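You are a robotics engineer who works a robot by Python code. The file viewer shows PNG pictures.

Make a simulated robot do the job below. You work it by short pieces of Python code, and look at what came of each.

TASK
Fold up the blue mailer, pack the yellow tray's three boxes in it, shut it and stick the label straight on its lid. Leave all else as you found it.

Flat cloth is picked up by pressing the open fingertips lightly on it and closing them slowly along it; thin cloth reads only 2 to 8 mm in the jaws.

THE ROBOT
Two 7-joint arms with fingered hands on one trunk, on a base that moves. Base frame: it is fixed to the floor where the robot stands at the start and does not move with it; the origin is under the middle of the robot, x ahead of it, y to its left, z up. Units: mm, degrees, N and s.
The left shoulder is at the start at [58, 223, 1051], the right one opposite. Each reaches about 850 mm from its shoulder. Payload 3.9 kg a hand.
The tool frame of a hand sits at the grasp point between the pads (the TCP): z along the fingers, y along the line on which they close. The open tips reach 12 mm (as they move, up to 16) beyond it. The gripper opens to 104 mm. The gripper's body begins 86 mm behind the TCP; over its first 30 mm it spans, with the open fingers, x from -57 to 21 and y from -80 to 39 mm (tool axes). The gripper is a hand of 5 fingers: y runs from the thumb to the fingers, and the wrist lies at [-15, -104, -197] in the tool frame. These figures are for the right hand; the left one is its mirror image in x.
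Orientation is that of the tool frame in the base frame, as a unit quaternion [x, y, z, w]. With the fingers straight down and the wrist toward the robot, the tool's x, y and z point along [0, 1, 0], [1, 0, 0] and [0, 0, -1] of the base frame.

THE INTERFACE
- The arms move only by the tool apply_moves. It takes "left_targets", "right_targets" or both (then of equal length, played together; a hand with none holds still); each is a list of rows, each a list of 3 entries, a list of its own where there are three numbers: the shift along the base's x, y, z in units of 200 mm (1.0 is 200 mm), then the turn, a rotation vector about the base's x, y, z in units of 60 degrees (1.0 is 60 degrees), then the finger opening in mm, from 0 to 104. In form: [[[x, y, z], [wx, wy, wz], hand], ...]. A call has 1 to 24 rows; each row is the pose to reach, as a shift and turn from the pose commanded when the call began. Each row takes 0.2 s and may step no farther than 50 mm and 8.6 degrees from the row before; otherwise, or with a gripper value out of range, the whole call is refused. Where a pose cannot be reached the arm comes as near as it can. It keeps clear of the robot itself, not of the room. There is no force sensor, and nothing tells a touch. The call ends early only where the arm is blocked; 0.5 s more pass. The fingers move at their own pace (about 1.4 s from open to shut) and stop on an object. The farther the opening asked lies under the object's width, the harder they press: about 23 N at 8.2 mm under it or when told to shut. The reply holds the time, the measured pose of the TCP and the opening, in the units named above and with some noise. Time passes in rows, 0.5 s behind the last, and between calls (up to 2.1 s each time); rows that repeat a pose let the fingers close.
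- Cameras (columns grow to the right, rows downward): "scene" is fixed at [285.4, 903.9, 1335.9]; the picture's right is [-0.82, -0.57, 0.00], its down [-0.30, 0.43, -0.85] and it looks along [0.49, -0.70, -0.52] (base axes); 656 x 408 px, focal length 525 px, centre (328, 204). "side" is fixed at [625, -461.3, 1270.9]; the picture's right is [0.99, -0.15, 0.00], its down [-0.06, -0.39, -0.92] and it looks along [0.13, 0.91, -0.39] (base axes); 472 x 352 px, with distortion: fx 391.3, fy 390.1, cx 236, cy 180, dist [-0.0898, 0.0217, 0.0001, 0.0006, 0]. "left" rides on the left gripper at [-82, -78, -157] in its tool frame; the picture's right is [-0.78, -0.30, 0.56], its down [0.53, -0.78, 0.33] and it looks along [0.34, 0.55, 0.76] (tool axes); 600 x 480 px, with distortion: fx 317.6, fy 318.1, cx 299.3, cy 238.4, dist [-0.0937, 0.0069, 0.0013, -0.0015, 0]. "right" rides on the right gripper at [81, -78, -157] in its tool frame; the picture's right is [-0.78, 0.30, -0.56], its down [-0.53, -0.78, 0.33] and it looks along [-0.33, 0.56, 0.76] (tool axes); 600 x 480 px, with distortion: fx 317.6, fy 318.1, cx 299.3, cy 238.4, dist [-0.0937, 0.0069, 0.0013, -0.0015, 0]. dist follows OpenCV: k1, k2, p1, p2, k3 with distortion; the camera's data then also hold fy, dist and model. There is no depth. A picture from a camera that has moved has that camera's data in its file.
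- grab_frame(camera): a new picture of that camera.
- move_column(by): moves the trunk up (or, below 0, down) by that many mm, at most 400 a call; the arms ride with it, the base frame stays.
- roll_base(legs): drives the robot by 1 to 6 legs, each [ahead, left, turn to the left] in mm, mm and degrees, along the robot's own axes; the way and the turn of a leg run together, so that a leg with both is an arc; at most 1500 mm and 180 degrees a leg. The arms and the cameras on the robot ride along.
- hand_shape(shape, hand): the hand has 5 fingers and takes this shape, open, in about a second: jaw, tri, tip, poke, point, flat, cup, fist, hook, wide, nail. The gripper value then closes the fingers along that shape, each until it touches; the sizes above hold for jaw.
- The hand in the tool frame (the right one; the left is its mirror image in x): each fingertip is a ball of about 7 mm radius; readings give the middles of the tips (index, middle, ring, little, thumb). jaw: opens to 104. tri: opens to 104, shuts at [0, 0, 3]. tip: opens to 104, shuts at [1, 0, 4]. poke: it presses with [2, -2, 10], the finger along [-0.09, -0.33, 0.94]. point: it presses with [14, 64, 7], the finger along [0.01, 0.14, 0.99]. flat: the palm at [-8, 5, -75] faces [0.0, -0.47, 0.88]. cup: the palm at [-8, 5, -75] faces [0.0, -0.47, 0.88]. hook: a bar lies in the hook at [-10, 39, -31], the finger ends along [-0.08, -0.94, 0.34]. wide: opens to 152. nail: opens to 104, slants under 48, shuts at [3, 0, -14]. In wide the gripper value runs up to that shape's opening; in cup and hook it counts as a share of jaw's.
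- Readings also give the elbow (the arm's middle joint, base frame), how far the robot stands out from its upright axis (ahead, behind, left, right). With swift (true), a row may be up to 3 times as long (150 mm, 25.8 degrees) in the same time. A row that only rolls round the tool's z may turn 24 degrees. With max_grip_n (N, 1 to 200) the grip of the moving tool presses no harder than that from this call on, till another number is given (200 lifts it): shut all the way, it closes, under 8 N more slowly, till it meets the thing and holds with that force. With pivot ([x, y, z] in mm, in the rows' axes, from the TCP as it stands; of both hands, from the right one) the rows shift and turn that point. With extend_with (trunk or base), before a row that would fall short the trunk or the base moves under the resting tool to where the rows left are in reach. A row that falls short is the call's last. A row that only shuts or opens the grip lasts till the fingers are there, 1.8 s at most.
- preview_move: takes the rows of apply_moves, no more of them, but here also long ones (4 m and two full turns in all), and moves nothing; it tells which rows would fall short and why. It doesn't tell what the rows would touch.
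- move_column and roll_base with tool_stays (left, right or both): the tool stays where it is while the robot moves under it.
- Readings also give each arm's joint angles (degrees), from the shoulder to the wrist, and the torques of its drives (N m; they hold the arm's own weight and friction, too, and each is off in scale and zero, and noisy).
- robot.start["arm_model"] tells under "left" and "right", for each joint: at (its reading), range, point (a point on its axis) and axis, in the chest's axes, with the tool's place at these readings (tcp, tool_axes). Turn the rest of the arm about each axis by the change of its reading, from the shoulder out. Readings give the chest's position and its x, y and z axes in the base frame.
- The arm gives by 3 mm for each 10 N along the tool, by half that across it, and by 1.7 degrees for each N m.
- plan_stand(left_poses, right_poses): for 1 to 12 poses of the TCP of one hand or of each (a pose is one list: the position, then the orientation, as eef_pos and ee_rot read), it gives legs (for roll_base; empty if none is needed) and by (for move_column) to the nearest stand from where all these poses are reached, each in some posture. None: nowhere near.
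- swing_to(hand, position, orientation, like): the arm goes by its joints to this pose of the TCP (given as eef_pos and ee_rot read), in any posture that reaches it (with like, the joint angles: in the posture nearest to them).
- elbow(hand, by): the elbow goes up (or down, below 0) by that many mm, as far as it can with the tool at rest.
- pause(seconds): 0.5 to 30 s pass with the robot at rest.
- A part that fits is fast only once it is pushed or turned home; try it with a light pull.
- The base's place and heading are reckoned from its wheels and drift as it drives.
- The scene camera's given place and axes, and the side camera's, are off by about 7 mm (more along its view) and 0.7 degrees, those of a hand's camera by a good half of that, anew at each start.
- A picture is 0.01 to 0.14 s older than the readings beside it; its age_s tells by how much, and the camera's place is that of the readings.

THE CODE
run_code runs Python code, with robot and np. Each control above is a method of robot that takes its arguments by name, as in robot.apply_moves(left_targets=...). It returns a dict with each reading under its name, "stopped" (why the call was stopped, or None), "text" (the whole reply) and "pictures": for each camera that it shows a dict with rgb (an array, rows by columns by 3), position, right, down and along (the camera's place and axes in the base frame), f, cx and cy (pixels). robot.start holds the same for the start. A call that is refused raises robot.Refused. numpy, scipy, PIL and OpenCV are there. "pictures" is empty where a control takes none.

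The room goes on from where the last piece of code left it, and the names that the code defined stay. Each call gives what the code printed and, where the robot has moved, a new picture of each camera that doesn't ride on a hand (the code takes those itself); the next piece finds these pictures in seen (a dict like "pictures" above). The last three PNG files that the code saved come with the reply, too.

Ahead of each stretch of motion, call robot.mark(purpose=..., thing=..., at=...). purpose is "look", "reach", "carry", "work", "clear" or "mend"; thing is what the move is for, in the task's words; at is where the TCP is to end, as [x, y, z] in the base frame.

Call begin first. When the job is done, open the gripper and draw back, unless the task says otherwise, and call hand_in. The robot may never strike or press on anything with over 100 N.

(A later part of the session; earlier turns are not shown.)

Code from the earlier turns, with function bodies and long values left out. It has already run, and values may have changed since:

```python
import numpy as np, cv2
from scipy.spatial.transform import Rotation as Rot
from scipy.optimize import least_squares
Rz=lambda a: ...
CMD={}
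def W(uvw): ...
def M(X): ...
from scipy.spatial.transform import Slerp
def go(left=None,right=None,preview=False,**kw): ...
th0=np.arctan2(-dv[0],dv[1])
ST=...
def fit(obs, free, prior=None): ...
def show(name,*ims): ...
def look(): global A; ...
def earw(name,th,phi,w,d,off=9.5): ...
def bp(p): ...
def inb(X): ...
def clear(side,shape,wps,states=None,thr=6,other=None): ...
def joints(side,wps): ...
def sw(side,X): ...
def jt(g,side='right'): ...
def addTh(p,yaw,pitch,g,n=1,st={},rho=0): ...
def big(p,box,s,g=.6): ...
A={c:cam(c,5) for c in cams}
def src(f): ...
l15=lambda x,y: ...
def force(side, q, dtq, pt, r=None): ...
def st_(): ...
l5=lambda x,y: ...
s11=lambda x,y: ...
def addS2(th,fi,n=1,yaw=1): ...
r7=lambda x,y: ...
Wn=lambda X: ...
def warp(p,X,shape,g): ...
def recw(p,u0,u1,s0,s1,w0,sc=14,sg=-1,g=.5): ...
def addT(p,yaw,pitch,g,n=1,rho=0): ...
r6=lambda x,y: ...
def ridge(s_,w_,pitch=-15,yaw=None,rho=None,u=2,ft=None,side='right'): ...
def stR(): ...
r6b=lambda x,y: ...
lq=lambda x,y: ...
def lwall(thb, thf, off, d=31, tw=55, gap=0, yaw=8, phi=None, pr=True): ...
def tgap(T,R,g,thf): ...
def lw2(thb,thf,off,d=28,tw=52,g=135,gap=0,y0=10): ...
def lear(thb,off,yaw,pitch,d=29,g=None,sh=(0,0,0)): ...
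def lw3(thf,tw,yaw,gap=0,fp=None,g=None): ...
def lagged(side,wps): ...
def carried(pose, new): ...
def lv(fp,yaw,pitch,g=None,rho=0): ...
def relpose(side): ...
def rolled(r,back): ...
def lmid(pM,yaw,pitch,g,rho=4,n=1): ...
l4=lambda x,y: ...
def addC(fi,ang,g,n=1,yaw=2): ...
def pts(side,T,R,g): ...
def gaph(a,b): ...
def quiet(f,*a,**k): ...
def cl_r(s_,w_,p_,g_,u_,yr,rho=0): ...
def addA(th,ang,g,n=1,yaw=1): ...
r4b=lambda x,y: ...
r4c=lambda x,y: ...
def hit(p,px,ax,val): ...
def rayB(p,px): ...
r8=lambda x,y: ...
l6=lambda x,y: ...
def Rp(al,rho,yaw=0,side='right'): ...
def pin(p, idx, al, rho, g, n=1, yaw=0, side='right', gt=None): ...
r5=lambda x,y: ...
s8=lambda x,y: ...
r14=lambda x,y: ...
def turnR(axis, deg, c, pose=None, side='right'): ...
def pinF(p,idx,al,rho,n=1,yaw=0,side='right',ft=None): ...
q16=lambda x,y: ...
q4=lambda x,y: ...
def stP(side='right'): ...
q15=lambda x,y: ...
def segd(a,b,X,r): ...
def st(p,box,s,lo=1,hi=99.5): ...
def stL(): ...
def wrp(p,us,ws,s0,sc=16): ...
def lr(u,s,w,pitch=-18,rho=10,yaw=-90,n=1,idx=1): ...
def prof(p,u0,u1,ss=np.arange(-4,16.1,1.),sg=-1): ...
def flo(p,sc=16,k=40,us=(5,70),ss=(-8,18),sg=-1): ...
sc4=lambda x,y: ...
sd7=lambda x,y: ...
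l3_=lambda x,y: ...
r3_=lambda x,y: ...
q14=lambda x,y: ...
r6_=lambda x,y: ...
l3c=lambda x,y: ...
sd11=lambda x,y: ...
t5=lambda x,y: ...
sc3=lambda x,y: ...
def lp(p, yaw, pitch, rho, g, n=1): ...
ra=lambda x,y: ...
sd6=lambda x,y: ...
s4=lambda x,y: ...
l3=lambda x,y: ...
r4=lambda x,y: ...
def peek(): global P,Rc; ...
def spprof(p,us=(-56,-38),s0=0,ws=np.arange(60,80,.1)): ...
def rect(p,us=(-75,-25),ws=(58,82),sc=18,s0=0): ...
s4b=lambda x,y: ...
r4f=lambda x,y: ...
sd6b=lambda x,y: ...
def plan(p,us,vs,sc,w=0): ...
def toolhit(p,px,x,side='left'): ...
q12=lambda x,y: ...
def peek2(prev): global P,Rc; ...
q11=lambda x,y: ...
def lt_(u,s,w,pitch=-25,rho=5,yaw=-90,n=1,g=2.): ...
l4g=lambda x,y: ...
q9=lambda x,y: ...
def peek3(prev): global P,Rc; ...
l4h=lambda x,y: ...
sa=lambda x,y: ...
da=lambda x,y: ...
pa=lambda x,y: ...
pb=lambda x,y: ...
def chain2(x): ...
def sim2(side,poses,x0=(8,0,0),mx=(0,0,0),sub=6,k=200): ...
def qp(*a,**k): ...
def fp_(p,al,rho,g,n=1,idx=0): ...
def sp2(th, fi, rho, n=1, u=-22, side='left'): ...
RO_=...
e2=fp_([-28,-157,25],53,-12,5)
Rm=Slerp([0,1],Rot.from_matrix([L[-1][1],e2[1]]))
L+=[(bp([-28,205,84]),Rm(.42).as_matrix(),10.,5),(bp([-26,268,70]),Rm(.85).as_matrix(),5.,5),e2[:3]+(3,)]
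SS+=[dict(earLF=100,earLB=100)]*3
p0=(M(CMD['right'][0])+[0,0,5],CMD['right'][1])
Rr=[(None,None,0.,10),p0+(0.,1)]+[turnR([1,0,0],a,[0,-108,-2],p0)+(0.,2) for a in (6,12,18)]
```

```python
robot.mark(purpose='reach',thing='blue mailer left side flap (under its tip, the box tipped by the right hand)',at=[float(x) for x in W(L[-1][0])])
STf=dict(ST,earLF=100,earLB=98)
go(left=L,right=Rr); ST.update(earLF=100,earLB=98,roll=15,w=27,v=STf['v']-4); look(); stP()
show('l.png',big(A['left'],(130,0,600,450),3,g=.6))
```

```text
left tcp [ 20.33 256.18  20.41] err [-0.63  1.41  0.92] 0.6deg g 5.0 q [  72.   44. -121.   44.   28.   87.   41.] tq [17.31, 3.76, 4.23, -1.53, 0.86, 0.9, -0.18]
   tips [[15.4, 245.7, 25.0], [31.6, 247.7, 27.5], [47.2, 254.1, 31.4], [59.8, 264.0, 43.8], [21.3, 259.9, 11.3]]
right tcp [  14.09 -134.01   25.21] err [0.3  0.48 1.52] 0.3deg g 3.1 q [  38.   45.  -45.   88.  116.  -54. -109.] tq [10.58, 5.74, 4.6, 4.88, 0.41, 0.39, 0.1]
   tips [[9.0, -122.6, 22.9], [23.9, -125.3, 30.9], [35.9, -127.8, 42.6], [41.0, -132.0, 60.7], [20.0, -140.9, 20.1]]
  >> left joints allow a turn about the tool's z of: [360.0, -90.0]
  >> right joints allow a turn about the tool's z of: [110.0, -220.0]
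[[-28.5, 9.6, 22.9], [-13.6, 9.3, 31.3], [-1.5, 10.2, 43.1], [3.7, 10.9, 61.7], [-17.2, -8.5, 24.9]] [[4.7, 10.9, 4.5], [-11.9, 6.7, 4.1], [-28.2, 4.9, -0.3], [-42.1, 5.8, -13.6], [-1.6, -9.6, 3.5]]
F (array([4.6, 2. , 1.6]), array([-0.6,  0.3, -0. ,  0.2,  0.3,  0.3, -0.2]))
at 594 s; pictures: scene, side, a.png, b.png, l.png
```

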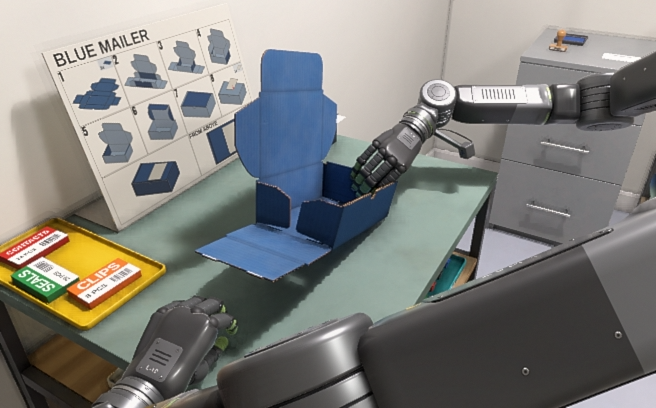

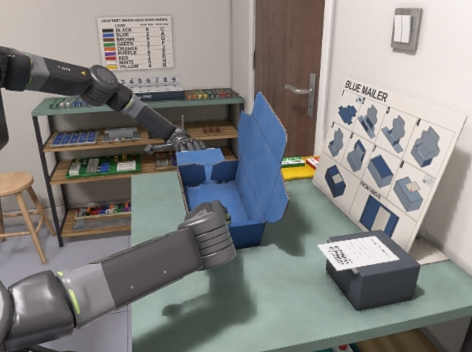

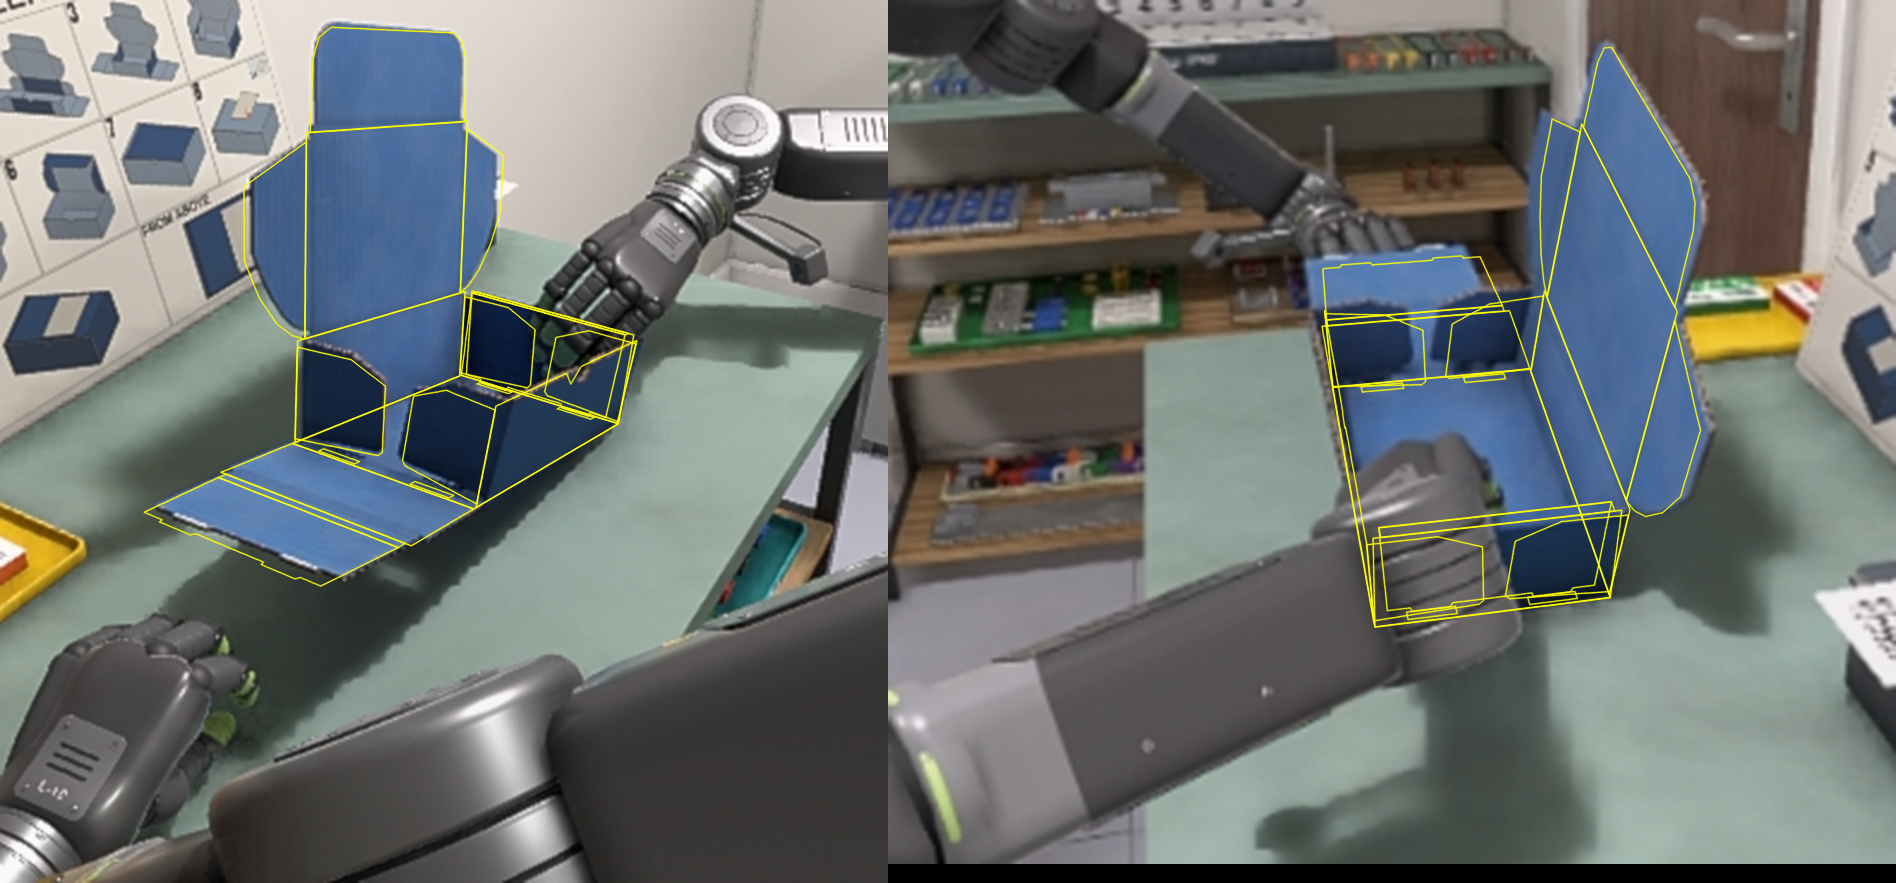

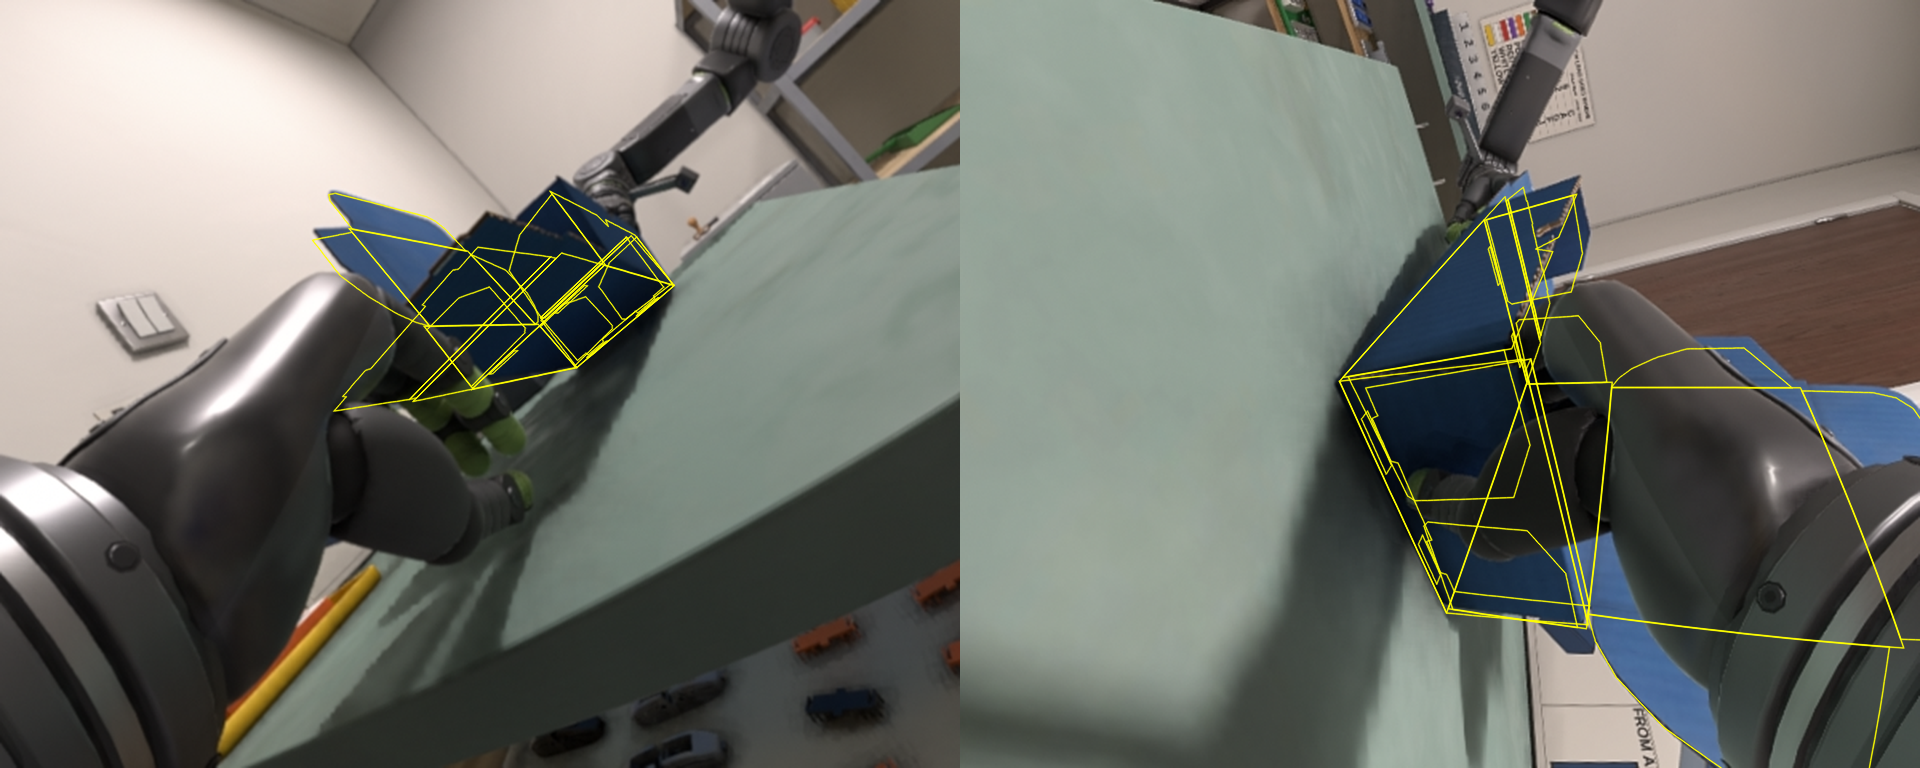

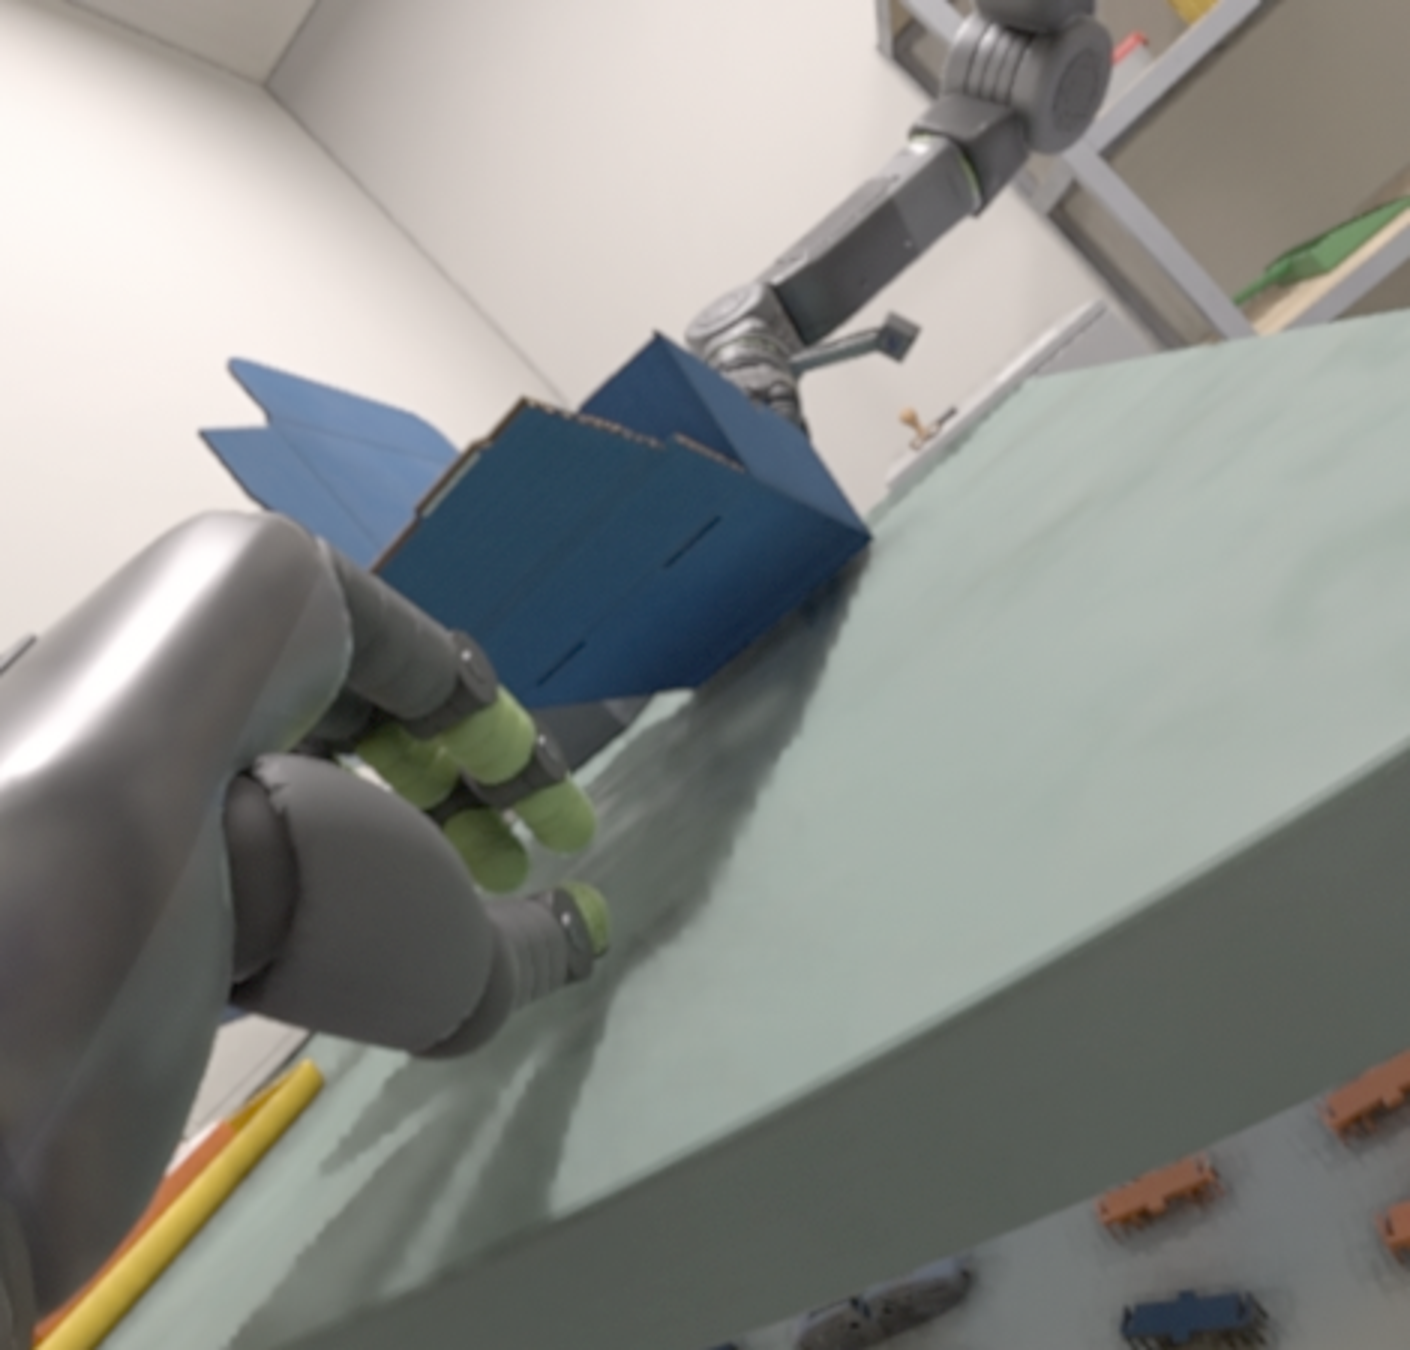

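```python
ST.update(STf); yB=ST['yaw']
L=[fp_([-28,-116,29],53,-12,5,n=2),RO_[2][:3]+(2,),RO_[3][:3]+(2,),RO_[4][:3]+(2,),RO_[5][:3]+(2,)]
pz=turnR([1,0,0],-1.5,[0,-108,-2],p0)
Rr=[(None,None,0.,2),turnR([1,0,0],9,[0,-108,-2],p0)+(0.,2),pz+(0.,2),(pz[0]+[0,0,-7],None,0.,2)]
joints('left',L)
robot.mark(purpose='work',thing='blue mailer: raise the left side flap',at=[float(x) for x in W(L[-1][0])])
go(left=L,right=Rr); ST.update(outL=60,spL=36,inL=31,earLF=103,earLB=103); look(); stP(); stP('left')
```

```text
0 [53, 44, -74, 47, -7, 82, 55] 0.0 [-268.  439.  200.]
1 [50, 44, -67, 51, -12, 78, 57] 0.0 [-275.  438.  190.]
2 [49, 45, -64, 55, -14, 76, 60] 0.0 [-280.  443.  190.]
3 [49, 46, -63, 58, -15, 74, 61] 0.0 [-283.  447.  192.]
4 [48, 45, -61, 58, -13, 75, 61] 0.0 [-283.  442.  186.]
5 [47, 44, -60, 58, -10, 76, 61] 0.0 [-283.  438.  180.]
6 [47, 44, -60, 61, -11, 72, 62] 0.0 [-283.  439.  181.]
7 [47, 44, -60, 64, -12, 69, 63] 0.0 [-284.  439.  181.]
8 [46, 43, -59, 66, -13, 67, 63] 0.0 [-282.  436.  179.]
9 [46, 42, -59, 68, -14, 64, 64] 0.0 [-281.  432.  176.]
left tcp [ 18.44 128.38  78.31] err [-0.72  2.57  2.02] 0.6deg g 47.3 q [  77.   44. -116.   70.   31.   66.   38.] tq [17.6, 1.45, 6.55, 0.41, 0.9, 1.28, -0.19]
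   tips [[13.4, 107.8, 100.7], [29.5, 109.6, 108.2], [45.7, 116.1, 107.8], [56.8, 127.6, 118.2], [21.4, 142.0, 51.4]]
right tcp [  13.52 -124.22   24.61] err [-0.42  1.26  6.89] 1.0deg g 2.5 q [ 51.  45. -58.  94.  93. -55. -85.] tq [6.76, 5.09, 1.37, 2.05, -0.76, -0.75, -0.19]
   tips [[7.5, -114.9, 18.1], [22.4, -115.3, 28.4], [34.2, -114.6, 39.0], [41.9, -110.2, 57.3], [17.7, -133.2, 21.8]]
  >> left joints allow a turn about the tool's z of: [200.0, -70.0]
  >> right joints allow a turn about the tool's z of: [130.0, -200.0]
[[-30.1, 10.9, 19.1], [-15.2, 10.8, 29.4], [-3.4, 11.7, 40.0], [4.2, 16.2, 58.3], [-19.5, -7.1, 22.8]] [[6.0, 10.4, 4.6], [-11.4, 6.0, 2.3], [-26.7, 3.6, -1.5], [-43.1, 6.2, -13.2], [0.0, -9.9, 2.8]]
F (array([ 0.1, -0.1, 13.2]), array([-0.2, -0.3,  0.5, -0.1, -0.1, -0.3, -0.6]))
[[-28.0, -19.7, 101.7], [-11.9, -21.8, 109.2], [4.1, -28.6, 108.8], [15.1, -40.3, 119.2], [-20.6, -54.1, 52.4]] [[-5.8, 29.9, 4.7], [11.1, 35.2, 2.5], [28.0, 31.3, 0.4], [41.9, 34.0, -12.3], [2.1, -30.1, 3.0]]
F (array([-6.8,  3.1, -1.6]), array([ 1.7, -2.1, -2. , -3.3, -0.5,  1. , -0.2]))
at 596 s; pictures: scene, side, a.png, b.png
```

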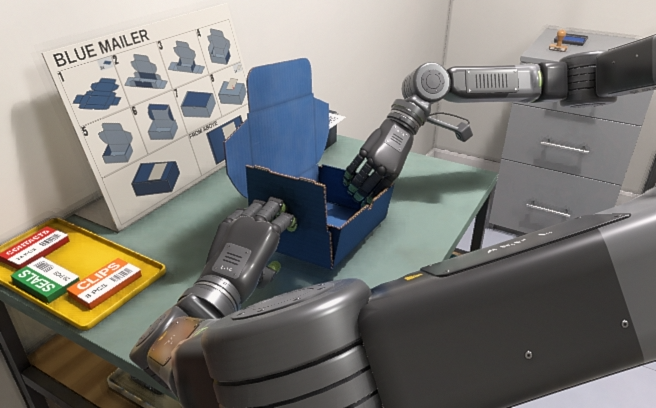

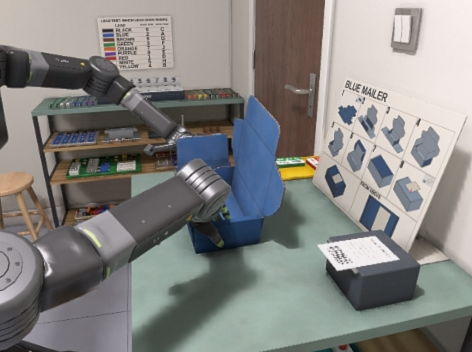

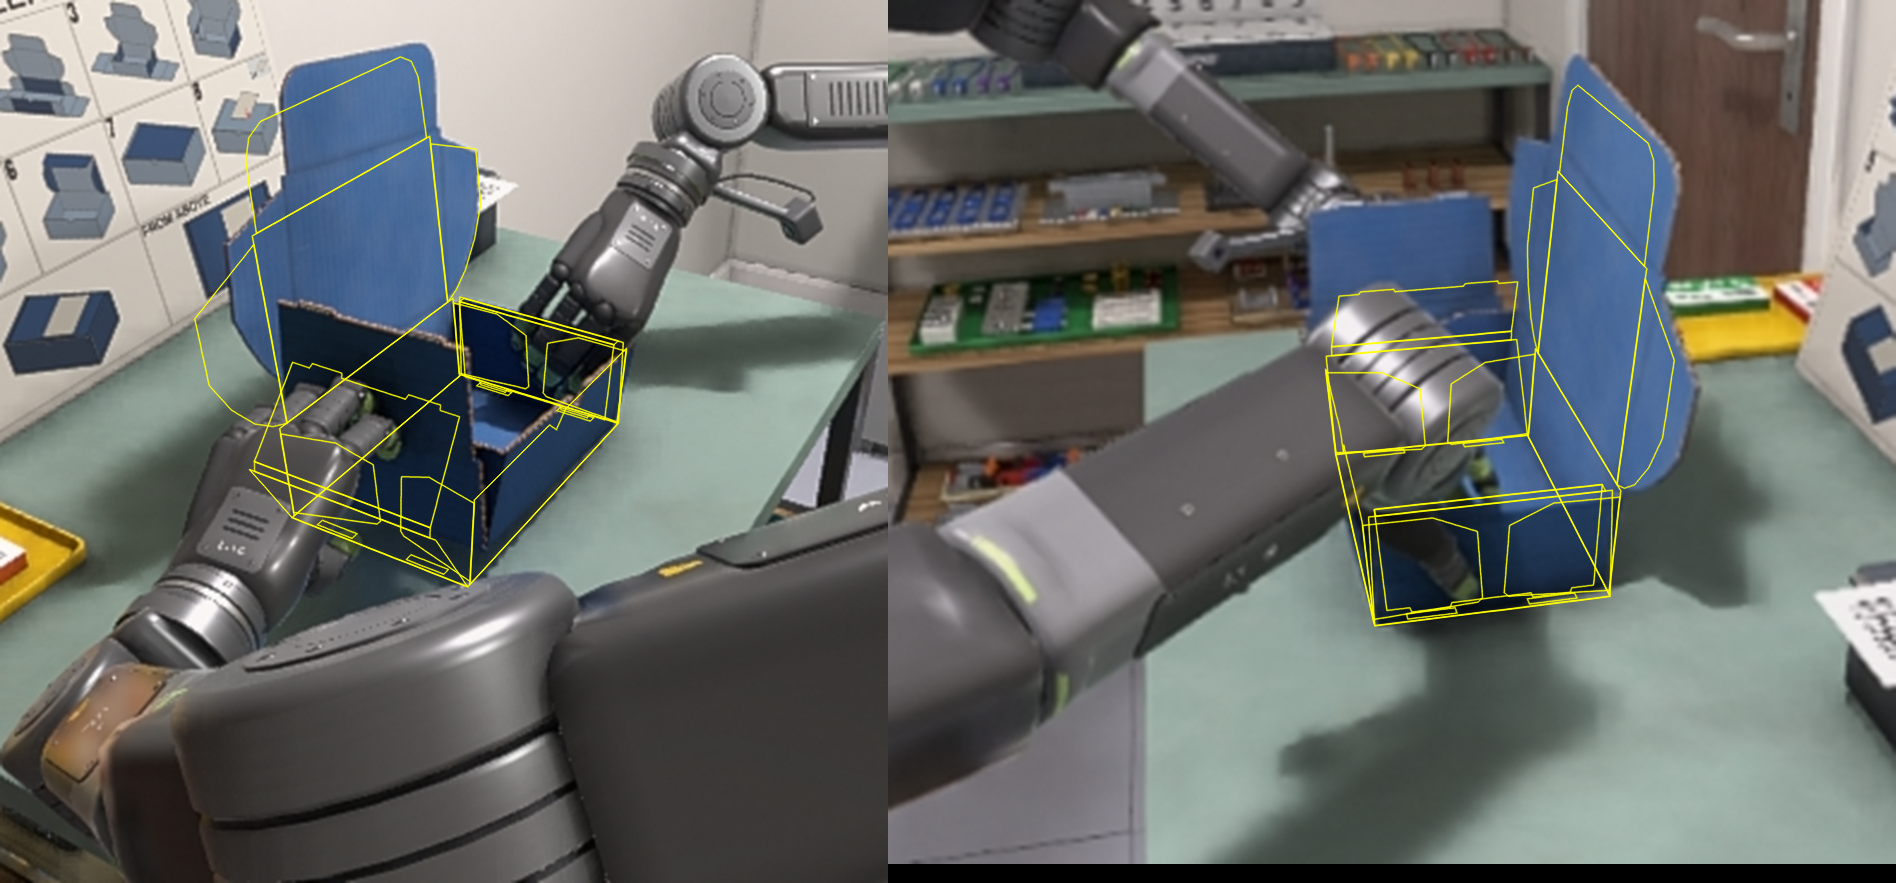

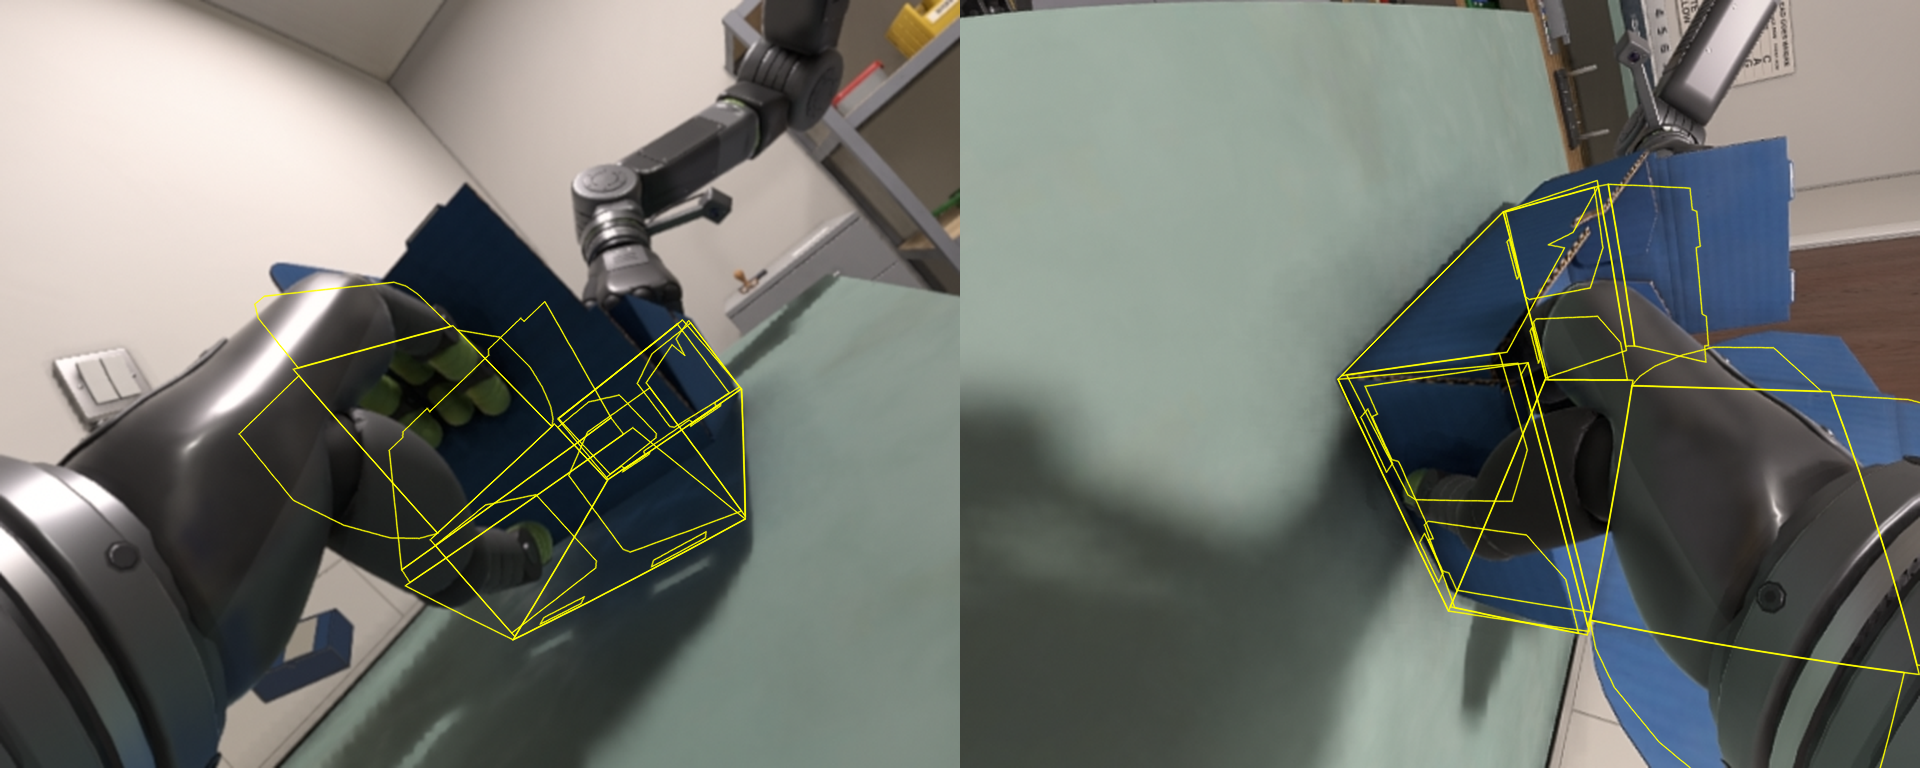

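```python
print(ST); print(STf)
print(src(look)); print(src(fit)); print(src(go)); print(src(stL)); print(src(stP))
look()
```

```text
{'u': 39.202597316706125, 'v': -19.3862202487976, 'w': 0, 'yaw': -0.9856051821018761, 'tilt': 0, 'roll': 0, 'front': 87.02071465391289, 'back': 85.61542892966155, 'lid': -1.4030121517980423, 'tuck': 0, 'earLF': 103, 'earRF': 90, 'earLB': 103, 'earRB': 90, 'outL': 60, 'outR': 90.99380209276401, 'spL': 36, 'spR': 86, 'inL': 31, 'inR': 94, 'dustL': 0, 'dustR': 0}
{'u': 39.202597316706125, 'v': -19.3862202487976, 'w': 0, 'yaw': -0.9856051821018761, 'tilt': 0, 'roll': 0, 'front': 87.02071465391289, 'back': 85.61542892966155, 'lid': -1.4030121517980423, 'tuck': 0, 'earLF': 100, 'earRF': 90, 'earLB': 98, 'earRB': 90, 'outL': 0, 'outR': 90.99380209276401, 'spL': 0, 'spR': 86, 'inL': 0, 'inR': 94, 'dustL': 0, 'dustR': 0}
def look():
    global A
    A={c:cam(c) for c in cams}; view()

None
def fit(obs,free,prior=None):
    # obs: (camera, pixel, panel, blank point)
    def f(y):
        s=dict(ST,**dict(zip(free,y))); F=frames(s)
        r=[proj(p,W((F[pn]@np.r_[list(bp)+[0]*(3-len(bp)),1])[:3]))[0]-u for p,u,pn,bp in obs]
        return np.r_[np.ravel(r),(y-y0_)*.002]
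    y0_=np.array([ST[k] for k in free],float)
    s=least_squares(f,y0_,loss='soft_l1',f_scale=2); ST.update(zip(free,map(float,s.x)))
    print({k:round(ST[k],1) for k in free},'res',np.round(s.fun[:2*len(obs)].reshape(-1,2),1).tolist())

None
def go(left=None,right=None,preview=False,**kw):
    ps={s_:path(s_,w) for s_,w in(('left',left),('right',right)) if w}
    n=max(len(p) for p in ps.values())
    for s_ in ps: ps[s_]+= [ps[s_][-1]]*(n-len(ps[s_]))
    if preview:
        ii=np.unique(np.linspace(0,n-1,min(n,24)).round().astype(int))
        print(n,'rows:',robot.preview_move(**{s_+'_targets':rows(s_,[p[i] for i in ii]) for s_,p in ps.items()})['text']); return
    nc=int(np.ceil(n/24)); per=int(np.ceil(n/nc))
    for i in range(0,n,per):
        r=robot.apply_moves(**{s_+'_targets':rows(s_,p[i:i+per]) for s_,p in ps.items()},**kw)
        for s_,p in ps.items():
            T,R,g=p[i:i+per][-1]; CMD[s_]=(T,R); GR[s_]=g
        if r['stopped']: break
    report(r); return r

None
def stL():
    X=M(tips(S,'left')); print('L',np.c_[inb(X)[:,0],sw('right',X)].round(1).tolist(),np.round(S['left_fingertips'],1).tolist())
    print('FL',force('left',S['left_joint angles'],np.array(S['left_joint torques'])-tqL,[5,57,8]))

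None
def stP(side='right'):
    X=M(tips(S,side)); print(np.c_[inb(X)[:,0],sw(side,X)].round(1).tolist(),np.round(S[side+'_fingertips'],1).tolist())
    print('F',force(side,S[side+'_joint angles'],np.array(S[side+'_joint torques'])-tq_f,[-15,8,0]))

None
at 596 s; pictures: a.png, b.png
```

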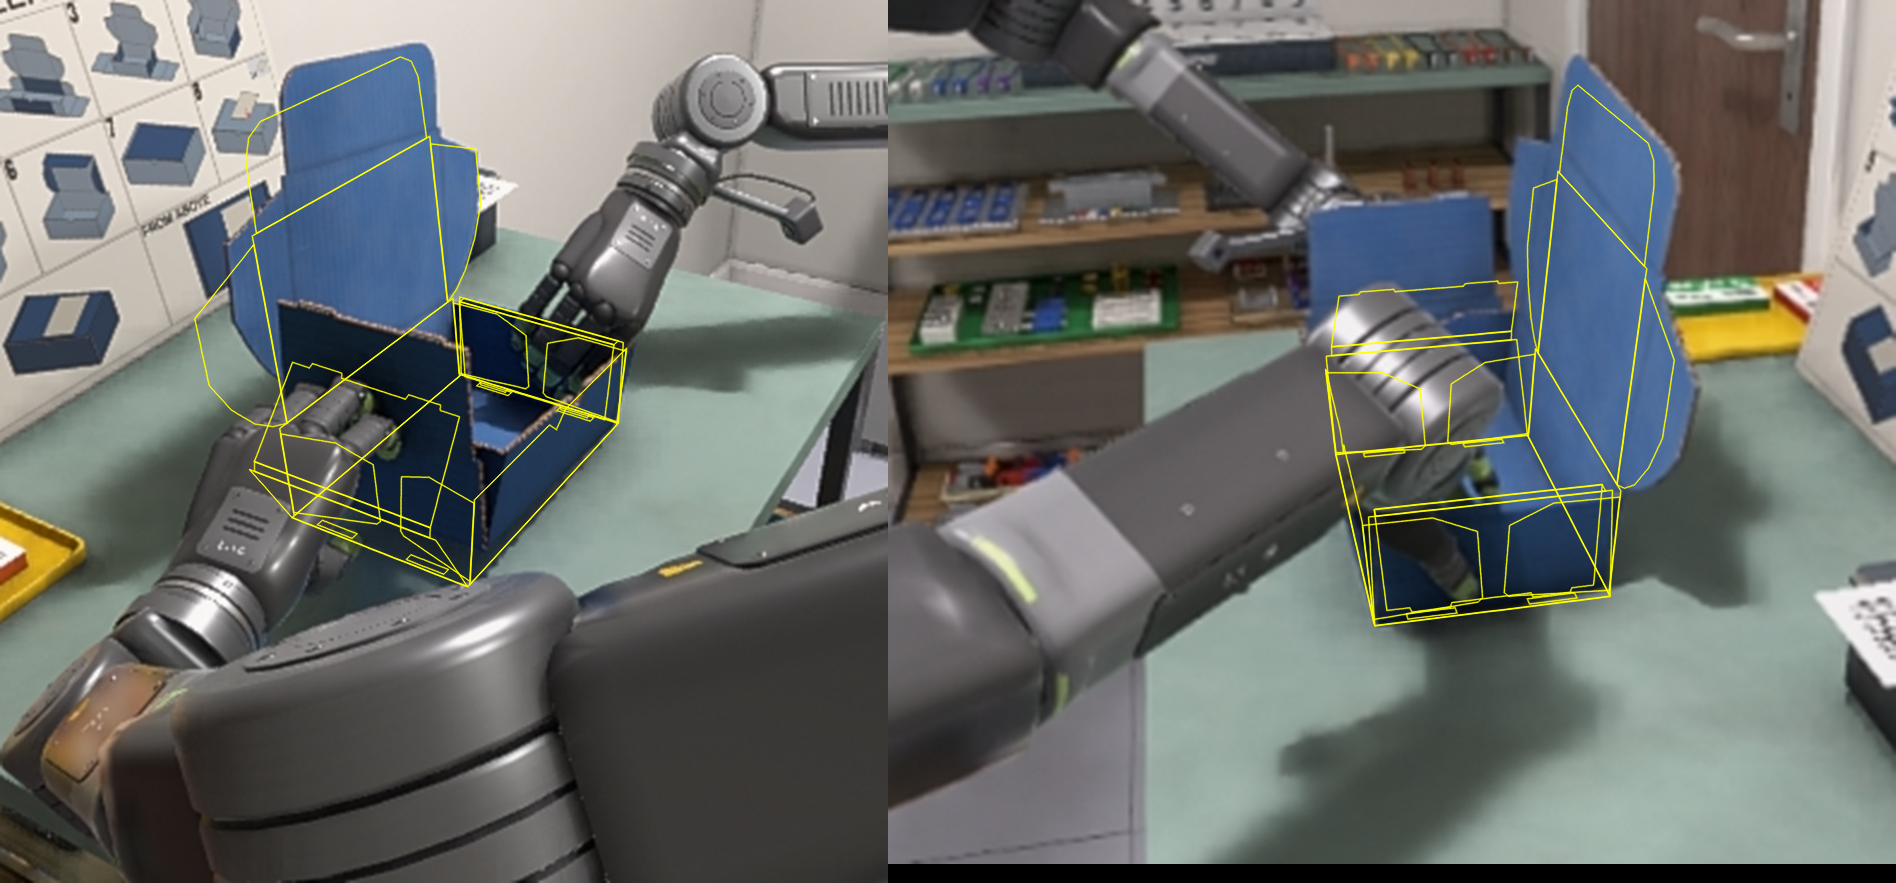

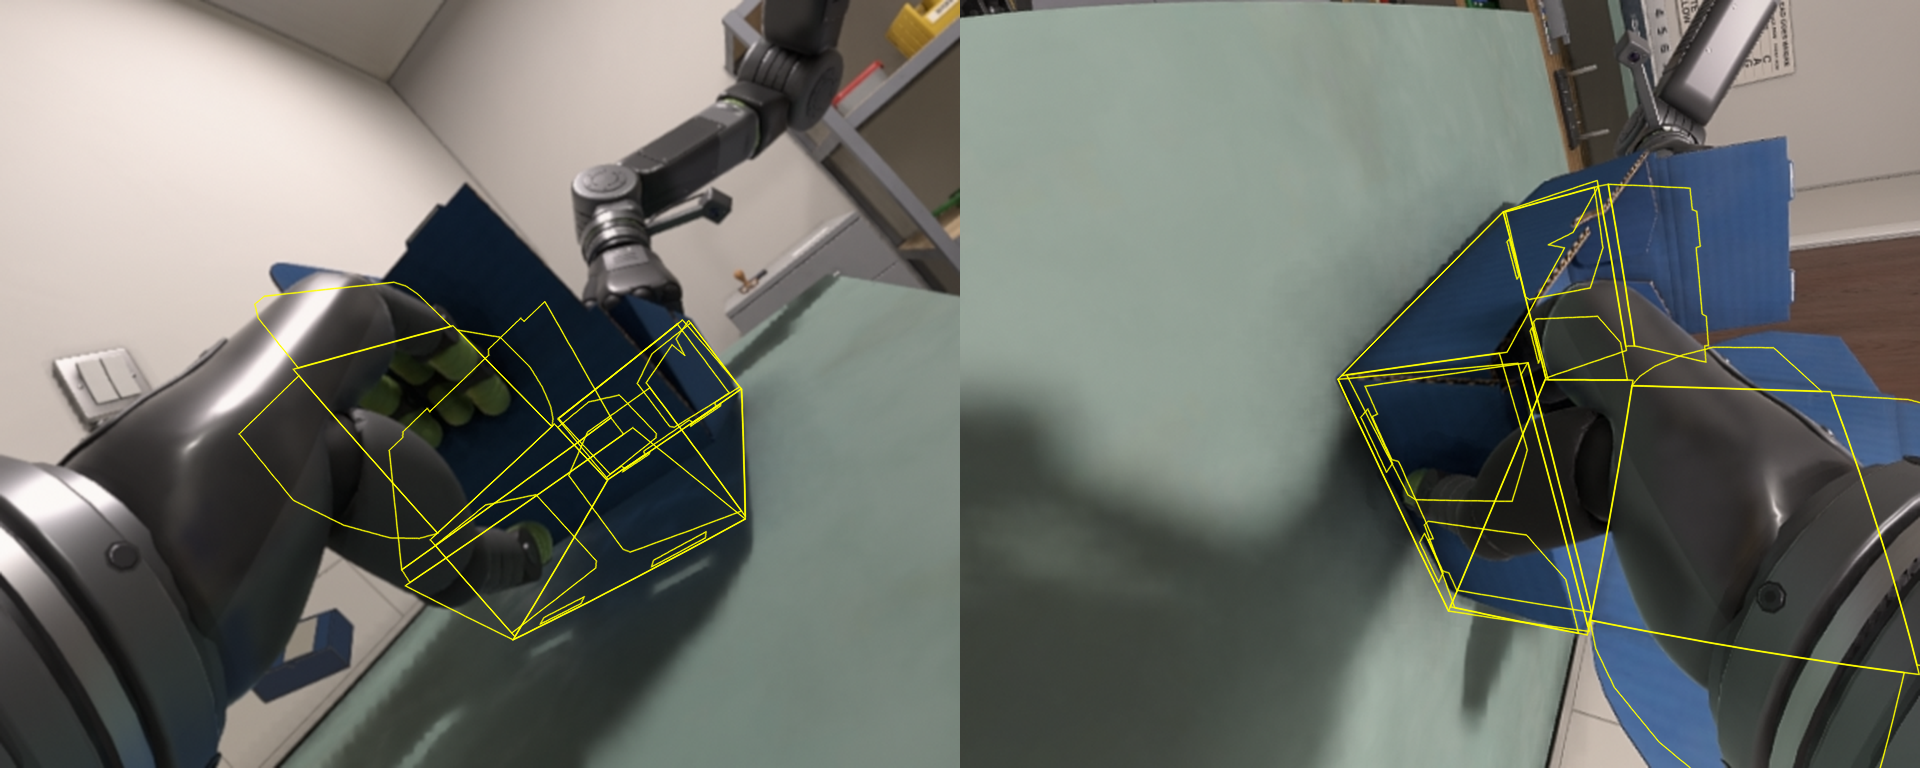

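```python
import linecache
ks=sorted([k for k in linecache.cache if k.startswith('code')],key=lambda k:int(k[4:]) if k[4:].isdigit() else 0)
show('a.png',big(A['scene'],(200,40,420,300),4),big(A['side'],(150,80,310,270),6))
show('b.png',big(A['right'],(200,60,600,460),4))
show('l.png',big(A['left'],(150,80,520,440),4,g=.5))
```

```text
at 596 s; pictures: a.png, b.png, l.png
```

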